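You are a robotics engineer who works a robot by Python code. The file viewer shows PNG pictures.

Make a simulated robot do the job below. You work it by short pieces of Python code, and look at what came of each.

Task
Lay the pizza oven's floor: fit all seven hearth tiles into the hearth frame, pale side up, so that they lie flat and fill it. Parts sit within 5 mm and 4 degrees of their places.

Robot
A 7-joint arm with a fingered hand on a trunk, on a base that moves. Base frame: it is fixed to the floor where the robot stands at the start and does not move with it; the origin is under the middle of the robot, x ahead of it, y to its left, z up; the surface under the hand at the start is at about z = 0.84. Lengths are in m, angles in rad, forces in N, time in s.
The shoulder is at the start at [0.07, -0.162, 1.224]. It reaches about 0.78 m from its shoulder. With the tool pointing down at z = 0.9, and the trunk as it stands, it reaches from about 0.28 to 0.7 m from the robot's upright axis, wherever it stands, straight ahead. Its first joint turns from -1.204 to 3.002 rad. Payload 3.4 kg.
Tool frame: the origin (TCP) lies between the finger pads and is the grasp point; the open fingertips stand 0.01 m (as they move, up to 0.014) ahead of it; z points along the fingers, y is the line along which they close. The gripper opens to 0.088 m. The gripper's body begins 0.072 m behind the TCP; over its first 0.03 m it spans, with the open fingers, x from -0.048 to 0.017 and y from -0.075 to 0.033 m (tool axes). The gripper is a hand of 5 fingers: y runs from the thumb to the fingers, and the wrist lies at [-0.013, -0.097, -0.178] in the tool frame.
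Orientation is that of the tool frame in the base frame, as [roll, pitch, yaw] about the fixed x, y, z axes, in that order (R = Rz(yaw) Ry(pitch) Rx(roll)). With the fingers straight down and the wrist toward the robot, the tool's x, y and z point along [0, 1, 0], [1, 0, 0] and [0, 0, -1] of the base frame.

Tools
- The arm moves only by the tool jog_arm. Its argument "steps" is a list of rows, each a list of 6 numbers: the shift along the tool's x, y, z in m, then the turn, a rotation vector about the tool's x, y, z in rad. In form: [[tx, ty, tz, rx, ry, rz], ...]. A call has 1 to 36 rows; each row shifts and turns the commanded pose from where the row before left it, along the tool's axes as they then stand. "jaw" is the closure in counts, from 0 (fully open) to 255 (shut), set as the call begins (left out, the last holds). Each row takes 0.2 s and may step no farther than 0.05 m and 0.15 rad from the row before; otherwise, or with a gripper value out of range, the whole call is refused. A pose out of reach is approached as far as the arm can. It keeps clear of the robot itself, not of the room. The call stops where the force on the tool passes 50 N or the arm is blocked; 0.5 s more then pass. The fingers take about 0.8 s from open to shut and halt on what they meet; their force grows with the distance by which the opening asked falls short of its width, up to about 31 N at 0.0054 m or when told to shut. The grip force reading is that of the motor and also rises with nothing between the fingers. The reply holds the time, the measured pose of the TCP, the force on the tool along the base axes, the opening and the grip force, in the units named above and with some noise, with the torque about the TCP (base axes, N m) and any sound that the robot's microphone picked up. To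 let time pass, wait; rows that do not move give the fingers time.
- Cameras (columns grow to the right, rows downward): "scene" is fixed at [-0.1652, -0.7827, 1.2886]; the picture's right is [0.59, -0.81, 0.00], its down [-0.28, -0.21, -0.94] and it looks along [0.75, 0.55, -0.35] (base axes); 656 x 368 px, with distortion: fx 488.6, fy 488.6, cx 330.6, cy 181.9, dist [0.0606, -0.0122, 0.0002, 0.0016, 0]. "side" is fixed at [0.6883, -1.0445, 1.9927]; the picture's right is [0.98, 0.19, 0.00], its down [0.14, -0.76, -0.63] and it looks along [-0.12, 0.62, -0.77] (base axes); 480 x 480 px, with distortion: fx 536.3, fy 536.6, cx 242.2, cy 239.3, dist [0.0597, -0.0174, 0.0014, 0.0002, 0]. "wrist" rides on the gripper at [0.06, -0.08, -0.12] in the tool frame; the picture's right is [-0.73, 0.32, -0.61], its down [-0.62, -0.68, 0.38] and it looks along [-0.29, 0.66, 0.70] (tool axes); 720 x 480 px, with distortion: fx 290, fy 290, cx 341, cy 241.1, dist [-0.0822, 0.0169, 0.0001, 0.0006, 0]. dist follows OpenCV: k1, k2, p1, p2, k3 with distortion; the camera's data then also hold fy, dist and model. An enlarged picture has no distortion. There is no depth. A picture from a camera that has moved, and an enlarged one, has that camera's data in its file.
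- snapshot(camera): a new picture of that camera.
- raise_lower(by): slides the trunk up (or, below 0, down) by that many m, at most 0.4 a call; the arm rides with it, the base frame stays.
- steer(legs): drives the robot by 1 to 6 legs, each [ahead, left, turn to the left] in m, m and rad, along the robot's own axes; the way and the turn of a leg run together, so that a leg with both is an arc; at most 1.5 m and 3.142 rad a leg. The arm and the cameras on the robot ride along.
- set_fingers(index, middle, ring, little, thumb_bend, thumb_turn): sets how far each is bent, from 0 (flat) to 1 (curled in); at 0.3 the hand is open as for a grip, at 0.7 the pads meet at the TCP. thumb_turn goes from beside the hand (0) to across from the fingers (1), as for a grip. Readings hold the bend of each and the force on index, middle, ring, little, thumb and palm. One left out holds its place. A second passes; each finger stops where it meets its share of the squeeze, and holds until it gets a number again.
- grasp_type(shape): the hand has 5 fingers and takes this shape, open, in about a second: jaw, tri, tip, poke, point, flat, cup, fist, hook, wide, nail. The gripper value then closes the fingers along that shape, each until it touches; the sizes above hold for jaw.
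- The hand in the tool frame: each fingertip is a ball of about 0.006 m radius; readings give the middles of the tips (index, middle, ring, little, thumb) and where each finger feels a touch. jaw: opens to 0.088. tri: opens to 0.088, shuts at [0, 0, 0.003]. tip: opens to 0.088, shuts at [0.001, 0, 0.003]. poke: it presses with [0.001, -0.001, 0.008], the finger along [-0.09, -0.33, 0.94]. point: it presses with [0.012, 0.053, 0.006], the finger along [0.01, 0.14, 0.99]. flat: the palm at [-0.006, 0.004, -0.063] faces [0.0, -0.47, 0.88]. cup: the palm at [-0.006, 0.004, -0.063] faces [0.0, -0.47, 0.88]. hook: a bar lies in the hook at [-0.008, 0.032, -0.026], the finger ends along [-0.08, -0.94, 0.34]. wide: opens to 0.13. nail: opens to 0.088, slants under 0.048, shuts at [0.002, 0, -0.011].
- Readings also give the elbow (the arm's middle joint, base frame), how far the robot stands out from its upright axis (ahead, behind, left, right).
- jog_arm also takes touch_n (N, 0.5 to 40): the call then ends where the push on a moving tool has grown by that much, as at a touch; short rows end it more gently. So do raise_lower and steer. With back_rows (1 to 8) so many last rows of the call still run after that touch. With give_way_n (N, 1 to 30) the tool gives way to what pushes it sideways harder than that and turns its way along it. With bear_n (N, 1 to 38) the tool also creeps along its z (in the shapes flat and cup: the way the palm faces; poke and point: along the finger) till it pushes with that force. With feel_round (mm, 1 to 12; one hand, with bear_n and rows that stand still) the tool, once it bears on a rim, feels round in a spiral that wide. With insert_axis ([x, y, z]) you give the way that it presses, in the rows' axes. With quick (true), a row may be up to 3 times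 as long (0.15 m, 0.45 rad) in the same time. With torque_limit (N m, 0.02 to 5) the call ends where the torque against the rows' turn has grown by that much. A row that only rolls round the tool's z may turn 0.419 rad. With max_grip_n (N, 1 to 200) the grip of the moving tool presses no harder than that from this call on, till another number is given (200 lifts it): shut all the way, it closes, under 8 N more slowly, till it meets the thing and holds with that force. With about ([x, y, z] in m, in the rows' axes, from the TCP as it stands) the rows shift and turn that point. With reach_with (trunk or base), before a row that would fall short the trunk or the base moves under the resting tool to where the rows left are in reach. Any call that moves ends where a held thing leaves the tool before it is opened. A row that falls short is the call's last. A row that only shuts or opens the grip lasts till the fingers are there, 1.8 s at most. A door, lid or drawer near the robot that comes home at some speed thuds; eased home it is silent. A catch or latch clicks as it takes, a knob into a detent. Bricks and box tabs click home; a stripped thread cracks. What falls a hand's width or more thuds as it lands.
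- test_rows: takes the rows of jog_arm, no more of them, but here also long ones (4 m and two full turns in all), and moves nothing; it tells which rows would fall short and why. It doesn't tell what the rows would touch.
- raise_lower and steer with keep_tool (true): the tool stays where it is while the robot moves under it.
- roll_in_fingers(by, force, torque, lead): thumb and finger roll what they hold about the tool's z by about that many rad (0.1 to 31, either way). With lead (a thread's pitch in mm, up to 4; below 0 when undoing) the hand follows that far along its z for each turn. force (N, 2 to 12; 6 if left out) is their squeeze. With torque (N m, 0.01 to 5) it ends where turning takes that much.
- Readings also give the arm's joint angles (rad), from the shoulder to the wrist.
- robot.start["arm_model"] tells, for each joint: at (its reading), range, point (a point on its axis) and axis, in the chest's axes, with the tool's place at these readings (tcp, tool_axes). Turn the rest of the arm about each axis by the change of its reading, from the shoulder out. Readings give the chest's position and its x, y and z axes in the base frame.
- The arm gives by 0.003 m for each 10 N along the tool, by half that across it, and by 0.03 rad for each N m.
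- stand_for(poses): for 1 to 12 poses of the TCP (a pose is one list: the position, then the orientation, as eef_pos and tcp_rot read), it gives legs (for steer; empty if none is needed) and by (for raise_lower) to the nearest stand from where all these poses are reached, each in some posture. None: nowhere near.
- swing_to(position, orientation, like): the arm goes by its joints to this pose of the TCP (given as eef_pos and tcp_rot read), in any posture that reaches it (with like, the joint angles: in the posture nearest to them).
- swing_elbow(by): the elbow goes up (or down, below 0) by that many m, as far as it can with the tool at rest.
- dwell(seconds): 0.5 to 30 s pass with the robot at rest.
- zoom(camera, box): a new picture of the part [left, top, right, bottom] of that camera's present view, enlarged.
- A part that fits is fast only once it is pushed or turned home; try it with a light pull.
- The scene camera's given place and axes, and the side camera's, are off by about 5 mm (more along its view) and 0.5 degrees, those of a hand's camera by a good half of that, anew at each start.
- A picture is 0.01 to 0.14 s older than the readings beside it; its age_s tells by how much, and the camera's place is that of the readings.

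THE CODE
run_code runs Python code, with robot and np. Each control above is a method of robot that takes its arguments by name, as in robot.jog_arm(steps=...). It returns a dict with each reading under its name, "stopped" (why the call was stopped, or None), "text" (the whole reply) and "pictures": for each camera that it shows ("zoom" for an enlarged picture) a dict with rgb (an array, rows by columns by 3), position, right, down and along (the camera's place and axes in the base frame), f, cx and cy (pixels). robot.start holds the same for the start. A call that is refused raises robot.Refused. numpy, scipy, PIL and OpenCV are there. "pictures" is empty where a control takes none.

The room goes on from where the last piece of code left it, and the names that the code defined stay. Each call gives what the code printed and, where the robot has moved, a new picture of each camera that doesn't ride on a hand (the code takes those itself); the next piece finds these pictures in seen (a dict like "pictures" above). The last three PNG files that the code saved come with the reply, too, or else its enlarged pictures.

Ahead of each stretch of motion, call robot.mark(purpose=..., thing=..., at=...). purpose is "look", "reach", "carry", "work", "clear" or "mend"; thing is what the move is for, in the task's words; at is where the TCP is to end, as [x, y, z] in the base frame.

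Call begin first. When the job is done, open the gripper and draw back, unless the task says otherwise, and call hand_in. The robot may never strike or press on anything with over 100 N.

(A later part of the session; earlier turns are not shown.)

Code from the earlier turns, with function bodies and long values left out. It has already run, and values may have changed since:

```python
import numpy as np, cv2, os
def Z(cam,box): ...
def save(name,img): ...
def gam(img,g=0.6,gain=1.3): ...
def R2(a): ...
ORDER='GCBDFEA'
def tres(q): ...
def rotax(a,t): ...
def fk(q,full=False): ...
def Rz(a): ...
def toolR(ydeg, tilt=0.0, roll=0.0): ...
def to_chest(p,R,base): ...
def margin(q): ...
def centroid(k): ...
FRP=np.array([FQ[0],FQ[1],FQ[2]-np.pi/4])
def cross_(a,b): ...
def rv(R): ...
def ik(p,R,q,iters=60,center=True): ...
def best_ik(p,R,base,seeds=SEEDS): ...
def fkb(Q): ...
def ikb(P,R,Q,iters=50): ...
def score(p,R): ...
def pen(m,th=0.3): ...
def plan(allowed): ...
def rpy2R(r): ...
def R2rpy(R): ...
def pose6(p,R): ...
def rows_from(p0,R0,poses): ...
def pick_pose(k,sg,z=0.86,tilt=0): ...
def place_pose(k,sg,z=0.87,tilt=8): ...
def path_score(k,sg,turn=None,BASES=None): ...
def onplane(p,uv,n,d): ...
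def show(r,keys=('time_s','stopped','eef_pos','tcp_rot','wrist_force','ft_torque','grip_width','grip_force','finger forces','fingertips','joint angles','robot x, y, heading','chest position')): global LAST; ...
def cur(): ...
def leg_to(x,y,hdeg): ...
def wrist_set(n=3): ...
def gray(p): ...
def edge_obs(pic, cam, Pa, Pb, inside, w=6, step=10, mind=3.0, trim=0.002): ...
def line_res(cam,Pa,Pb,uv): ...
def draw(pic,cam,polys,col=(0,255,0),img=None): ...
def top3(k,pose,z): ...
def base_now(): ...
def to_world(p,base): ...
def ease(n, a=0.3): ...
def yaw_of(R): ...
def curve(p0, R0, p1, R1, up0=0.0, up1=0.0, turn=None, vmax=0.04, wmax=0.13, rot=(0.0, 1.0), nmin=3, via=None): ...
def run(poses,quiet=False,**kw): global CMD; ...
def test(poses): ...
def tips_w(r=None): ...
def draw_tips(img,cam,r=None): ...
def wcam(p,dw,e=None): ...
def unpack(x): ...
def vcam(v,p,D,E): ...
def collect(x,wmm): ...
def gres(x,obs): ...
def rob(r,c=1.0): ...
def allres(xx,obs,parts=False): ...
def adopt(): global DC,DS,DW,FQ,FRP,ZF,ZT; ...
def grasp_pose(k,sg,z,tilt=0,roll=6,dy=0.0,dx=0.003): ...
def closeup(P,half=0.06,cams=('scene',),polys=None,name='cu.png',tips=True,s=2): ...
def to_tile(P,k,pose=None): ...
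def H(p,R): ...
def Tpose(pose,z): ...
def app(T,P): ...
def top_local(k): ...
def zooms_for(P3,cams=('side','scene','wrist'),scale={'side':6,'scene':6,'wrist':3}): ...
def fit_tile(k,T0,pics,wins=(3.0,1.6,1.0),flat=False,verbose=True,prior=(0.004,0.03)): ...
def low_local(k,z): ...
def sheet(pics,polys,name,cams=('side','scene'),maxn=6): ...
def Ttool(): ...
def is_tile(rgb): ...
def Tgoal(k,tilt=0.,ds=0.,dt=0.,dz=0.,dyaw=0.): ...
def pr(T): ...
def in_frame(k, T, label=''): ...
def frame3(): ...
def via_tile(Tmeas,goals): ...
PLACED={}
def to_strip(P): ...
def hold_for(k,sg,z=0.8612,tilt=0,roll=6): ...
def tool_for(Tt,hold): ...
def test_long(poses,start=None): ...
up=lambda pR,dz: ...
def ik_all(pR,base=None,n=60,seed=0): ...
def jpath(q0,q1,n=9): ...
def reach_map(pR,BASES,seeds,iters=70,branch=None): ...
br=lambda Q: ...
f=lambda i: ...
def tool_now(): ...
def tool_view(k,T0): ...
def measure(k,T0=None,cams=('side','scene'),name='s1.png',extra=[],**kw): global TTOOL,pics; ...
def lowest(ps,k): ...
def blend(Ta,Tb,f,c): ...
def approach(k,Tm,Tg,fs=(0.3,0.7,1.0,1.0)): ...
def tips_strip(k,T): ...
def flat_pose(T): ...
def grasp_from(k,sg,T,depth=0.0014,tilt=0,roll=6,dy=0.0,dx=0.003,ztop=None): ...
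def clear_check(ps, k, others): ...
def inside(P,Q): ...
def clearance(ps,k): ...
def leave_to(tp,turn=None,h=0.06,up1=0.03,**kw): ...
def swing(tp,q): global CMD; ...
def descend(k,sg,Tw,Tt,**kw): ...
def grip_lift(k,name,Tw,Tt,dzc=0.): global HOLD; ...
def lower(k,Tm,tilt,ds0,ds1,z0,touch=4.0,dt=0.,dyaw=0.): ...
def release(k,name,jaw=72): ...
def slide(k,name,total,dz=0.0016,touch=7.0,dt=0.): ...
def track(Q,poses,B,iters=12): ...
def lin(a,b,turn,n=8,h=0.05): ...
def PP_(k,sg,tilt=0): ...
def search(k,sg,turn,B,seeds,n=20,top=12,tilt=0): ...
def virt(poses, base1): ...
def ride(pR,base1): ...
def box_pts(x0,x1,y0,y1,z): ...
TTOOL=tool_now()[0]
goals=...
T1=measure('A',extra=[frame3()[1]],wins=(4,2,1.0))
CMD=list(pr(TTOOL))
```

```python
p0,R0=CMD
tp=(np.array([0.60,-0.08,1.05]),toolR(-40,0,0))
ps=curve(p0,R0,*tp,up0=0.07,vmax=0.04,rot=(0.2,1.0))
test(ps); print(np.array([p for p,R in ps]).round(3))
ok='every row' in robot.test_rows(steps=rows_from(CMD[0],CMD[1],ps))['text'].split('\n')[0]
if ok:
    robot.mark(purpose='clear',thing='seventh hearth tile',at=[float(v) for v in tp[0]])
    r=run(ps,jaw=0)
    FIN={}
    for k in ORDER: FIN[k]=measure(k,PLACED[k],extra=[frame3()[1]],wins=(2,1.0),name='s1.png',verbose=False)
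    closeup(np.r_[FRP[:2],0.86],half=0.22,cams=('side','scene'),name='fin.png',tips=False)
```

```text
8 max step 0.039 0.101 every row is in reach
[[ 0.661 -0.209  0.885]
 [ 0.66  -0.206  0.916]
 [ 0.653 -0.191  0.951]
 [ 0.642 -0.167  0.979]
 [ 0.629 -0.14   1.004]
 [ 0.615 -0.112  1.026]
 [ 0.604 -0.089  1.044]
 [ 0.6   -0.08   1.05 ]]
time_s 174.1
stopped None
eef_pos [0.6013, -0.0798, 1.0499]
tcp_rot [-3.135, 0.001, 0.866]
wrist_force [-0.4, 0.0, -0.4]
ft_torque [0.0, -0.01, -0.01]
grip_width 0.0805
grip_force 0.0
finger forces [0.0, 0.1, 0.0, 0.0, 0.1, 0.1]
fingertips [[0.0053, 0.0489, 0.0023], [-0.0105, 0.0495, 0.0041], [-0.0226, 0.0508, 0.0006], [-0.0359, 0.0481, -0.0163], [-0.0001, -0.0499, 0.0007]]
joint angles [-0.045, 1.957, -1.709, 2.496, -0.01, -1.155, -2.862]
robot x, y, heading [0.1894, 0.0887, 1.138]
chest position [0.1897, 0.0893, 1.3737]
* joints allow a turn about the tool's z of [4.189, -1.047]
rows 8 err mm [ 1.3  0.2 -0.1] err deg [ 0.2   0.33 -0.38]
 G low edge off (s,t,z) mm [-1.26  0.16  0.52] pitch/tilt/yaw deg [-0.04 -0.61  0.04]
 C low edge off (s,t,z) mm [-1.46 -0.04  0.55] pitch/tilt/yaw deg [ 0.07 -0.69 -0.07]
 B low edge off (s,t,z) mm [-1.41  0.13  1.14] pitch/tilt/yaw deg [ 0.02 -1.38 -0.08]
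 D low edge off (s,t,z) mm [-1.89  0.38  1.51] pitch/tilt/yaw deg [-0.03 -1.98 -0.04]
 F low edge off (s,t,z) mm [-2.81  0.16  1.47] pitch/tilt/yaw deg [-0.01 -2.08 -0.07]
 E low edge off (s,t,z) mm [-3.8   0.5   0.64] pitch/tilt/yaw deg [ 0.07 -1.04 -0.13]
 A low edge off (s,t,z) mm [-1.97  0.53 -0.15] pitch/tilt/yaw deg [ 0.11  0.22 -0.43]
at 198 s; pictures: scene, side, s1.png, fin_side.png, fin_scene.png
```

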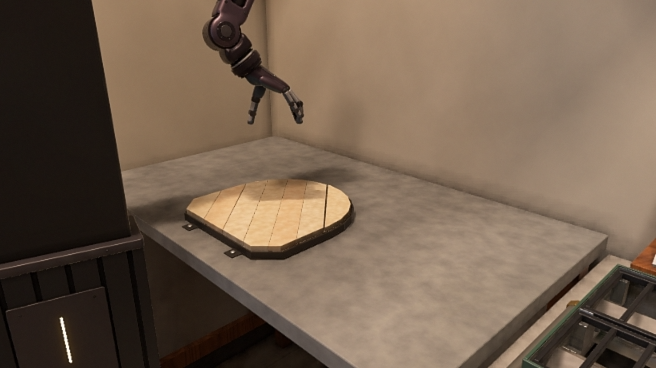

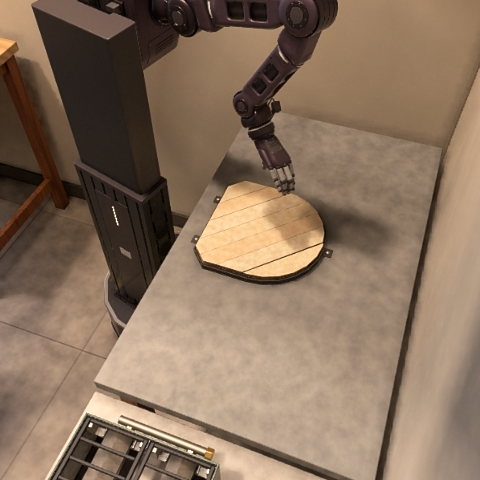

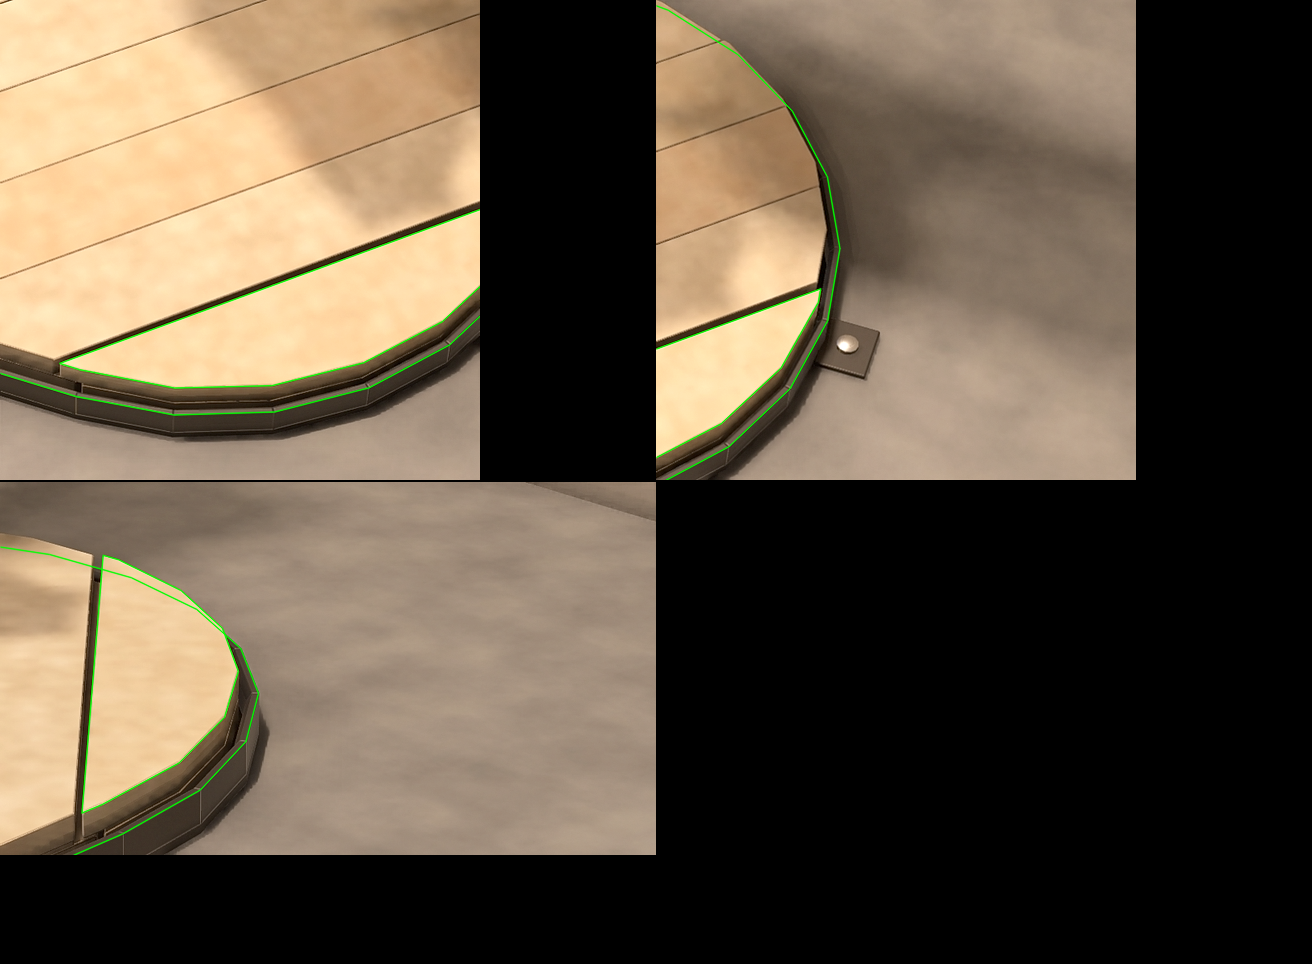

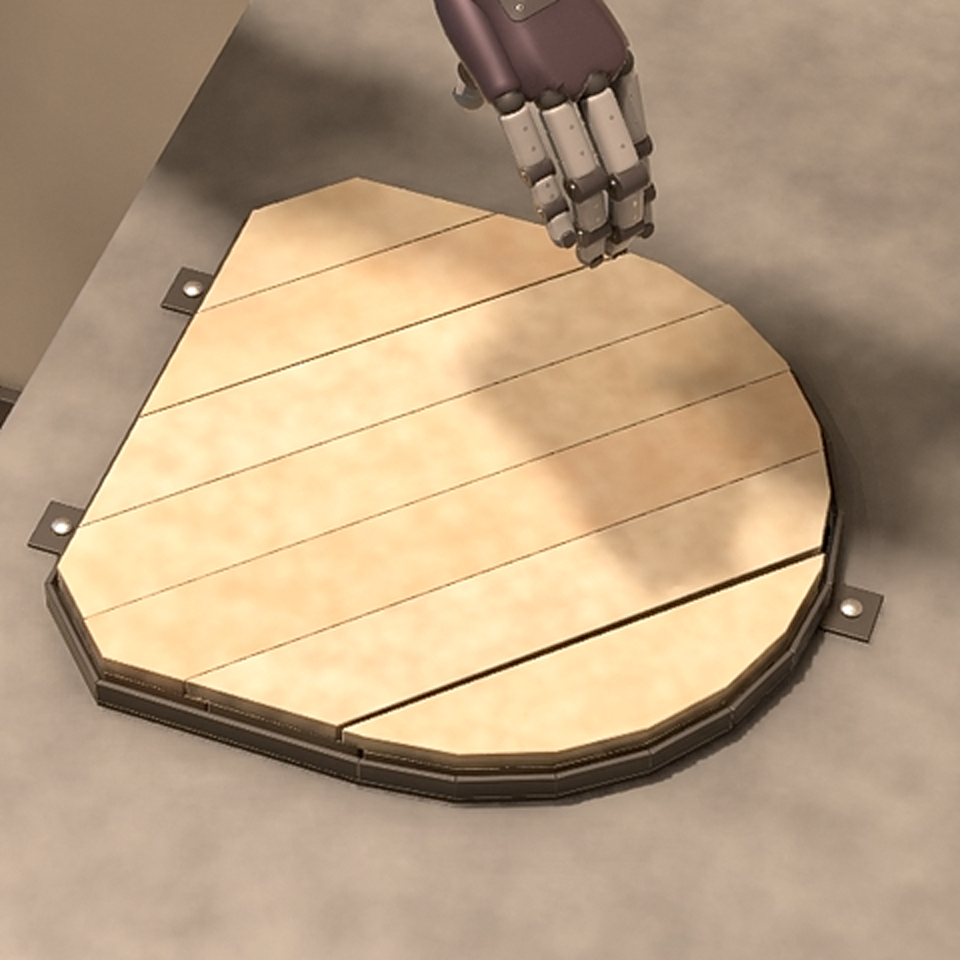

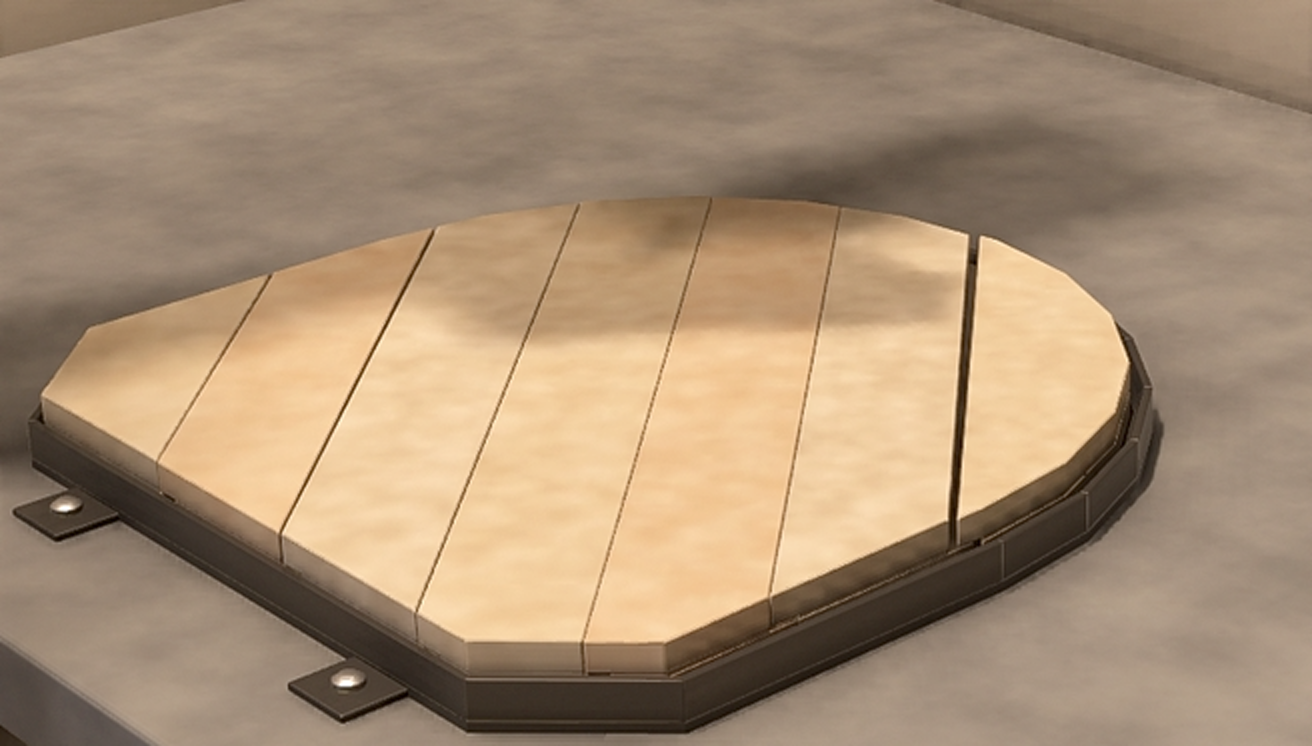

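```python
ims=[]
for box in ([180,200,262,246],[236,220,318,266],[280,205,362,251],[230,165,339,226]):
    p=Z('scene',box); ims.append(cv2.resize(gam(p['rgb'],0.8,1.05),(656,368)))
save('seams.png',np.vstack([np.hstack(ims[:2]),np.hstack(ims[2:])]))
for k in ORDER:
    T=fit_tile(k,Tgoal(k,ds=in_frame(k,FIN[k],'before')[0][0]/1000),zooms_for(app(FIN[k],top_local(k)),('side','scene')),wins=(1.5,0.8),flat=True,verbose=False); in_frame(k,T,'   flat fit')
print(tool_now()[0][:3,3]); r=robot.snapshot(camera='wrist'); print(r['text'][:600]); save('w.png',r['pictures']['wrist']['rgb'])
```

```text
before G low edge off (s,t,z) mm [-1.26  0.16  0.52] pitch/tilt/yaw deg [-0.04 -0.61  0.04]
   flat fit G low edge off (s,t,z) mm [-1.67  0.38  0.  ] pitch/tilt/yaw deg [-0.   -0.    0.02]
before C low edge off (s,t,z) mm [-1.46 -0.04  0.55] pitch/tilt/yaw deg [ 0.07 -0.69 -0.07]
   flat fit C low edge off (s,t,z) mm [-1.87  0.14  0.  ] pitch/tilt/yaw deg [ 0.   -0.   -0.04]
before B low edge off (s,t,z) mm [-1.41  0.13  1.14] pitch/tilt/yaw deg [ 0.02 -1.38 -0.08]
   flat fit B low edge off (s,t,z) mm [-1.91  0.44  0.  ] pitch/tilt/yaw deg [ 0.   -0.   -0.18]
before D low edge off (s,t,z) mm [-1.89  0.38  1.51] pitch/tilt/yaw deg [-0.03 -1.98 -0.04]
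   flat fit D low edge off (s,t,z) mm [-2.28  0.54  0.  ] pitch/tilt/yaw deg [ 0.   -0.   -0.09]
before F low edge off (s,t,z) mm [-2.81  0.16  1.47] pitch/tilt/yaw deg [-0.01 -2.08 -0.07]
   flat fit F low edge off (s,t,z) mm [-3.07  0.25  0.  ] pitch/tilt/yaw deg [ 0.   -0.   -0.11]
before E low edge off (s,t,z) mm [-3.8   0.5   0.64] pitch/tilt/yaw deg [ 0.07 -1.04 -0.13]
   flat fit E low edge off (s,t,z) mm [-4.03  0.53  0.  ] pitch/tilt/yaw deg [ 0.  -0.  -0.1]
before A low edge off (s,t,z) mm [-1.97  0.53 -0.15] pitch/tilt/yaw deg [ 0.11  0.22 -0.43]
   flat fit A low edge off (s,t,z) mm [-1.87  0.51  0.  ] pitch/tilt/yaw deg [ 0.    0.   -0.38]
[ 0.6001 -0.079   1.0505]
taken
at 214 s; pictures: seams.png, w.png
```

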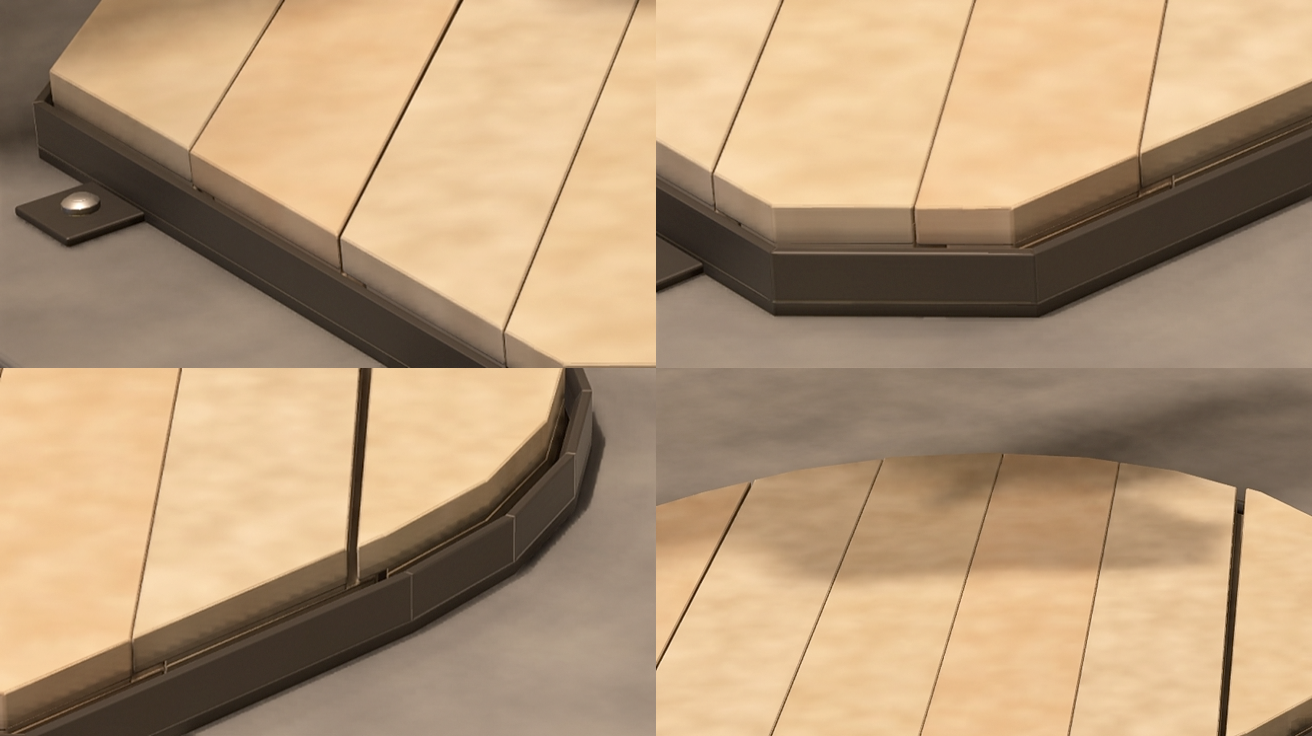

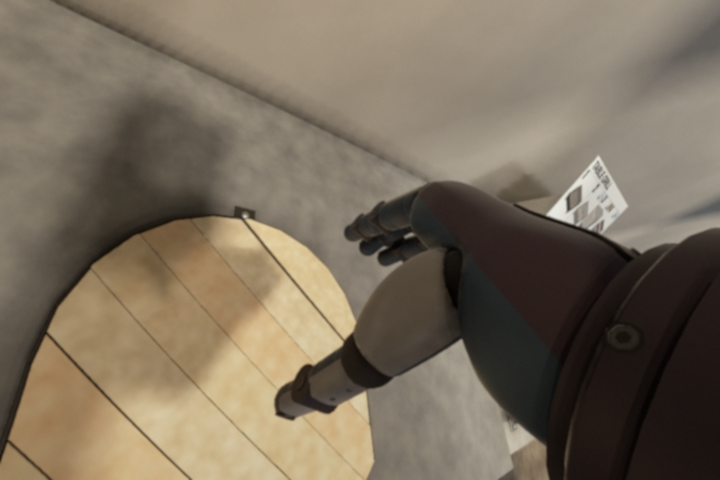

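```python
box=[190,175,340,290]
def g_(): return cv2.GaussianBlur(Z('side',box)['rgb'].astype(np.float32).mean(2),(0,0),1.0)
a=g_(); r=robot.dwell(seconds=1.0); show(r); b=g_()
d=np.abs(a/a.mean()-b/b.mean())*a.mean(); print(d.shape,d.max(),np.percentile(d,[50,99,99.9]))
save('diff.png',np.hstack([np.dstack([b]*3),np.dstack([np.clip(d*12,0,255)]*3)]).astype(np.uint8))
for k in 'EA': measure(k,FIN[k],wins=(2,1.0),name='s1.png',verbose=False)
```

```text
time_s 217.5
stopped None
eef_pos [0.6014, -0.0797, 1.0499]
tcp_rot [-3.135, 0.001, 0.866]
wrist_force [0.1, 0.0, -0.2]
ft_torque [0.01, 0.0, -0.01]
grip_width 0.0805
grip_force 0.2
finger forces [0.0, 0.1, 0.0, 0.0, 0.0, 0.0]
fingertips [[0.0053, 0.0489, 0.0023], [-0.0105, 0.0495, 0.0041], [-0.0226, 0.0508, 0.0006], [-0.0359, 0.0481, -0.0163], [-0.0001, -0.0499, 0.0007]]
joint angles [-0.045, 1.958, -1.71, 2.496, -0.01, -1.155, -2.861]
robot x, y, heading [0.1894, 0.0887, 1.138]
chest position [0.1897, 0.0895, 1.3737]
* mean force [0.23, -0.1, 0.02]
(480, 480) 7.6121545 [0.2292 0.9307 1.5878]
 E low edge off (s,t,z) mm [-3.8   0.5   0.64] pitch/tilt/yaw deg [ 0.07 -1.04 -0.13]
 A low edge off (s,t,z) mm [-1.97  0.52 -0.15] pitch/tilt/yaw deg [ 0.12  0.21 -0.43]
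at 223 s; pictures: scene, side, diff.png, s1.png
```

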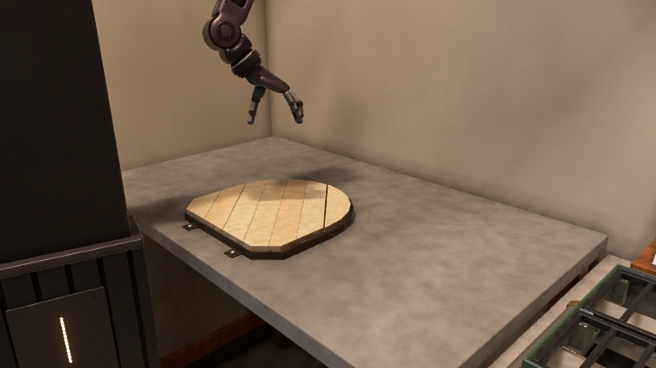

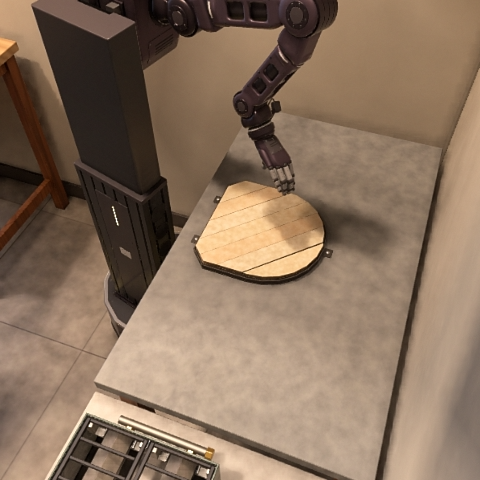

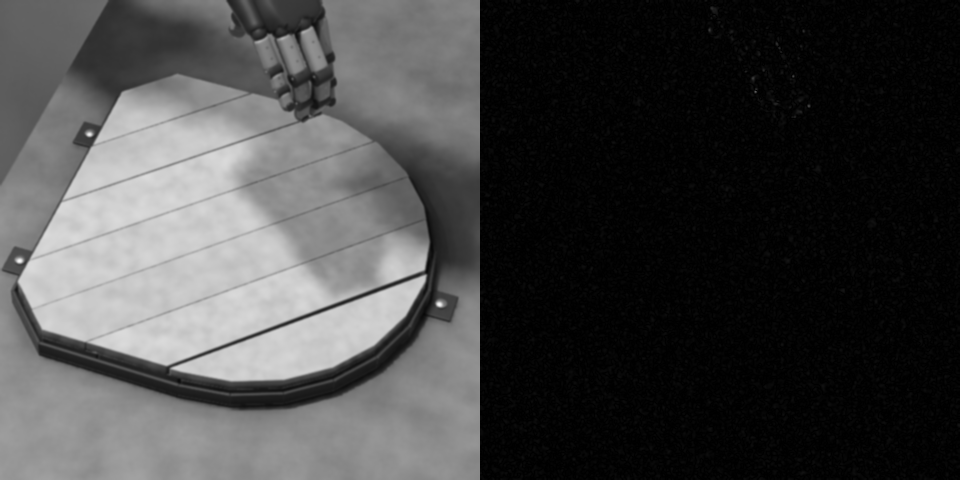

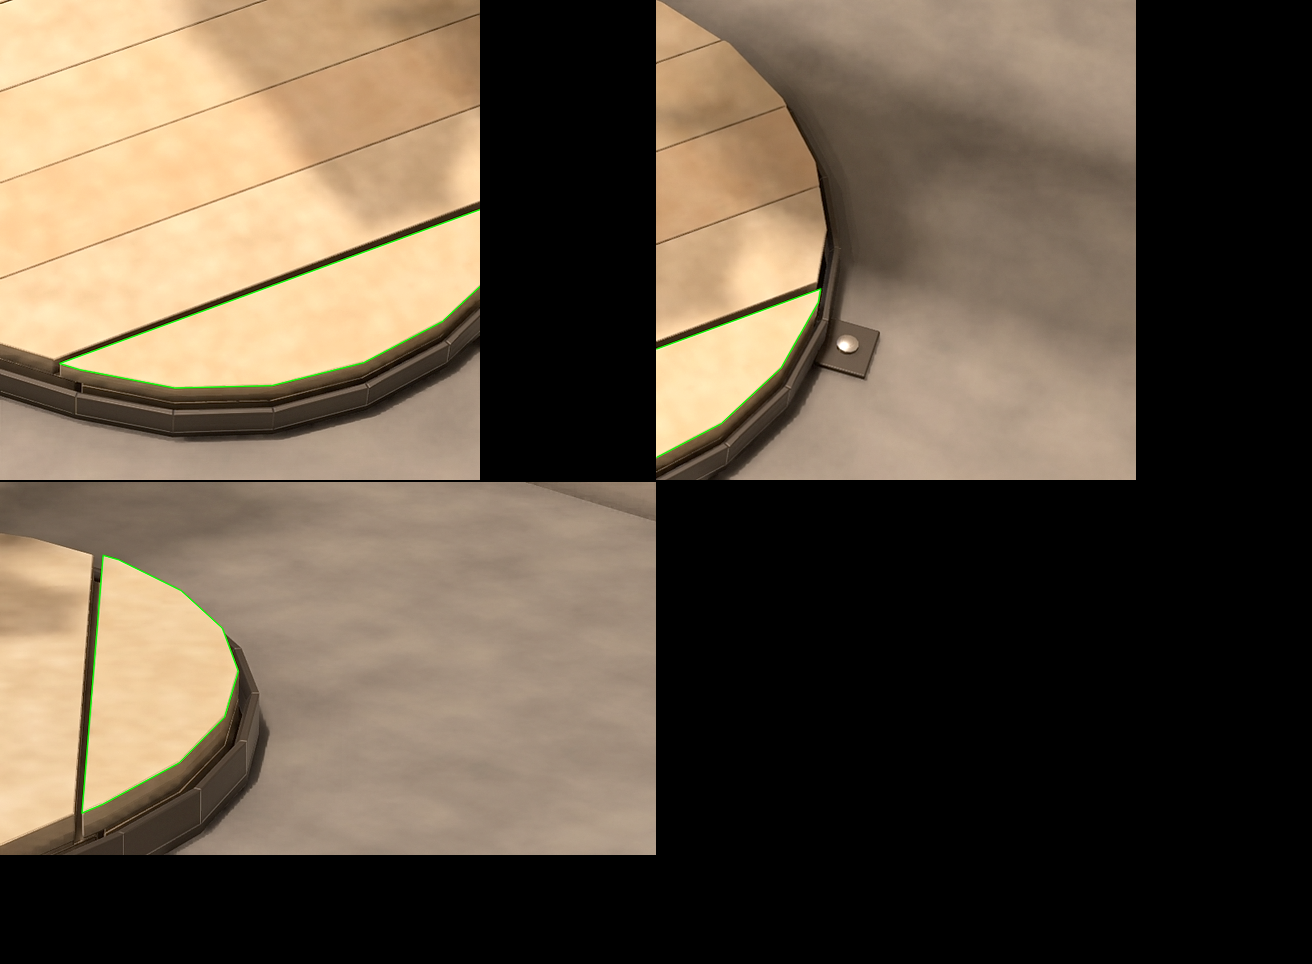

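Request:
hand_in()

```text
Handed in.
```

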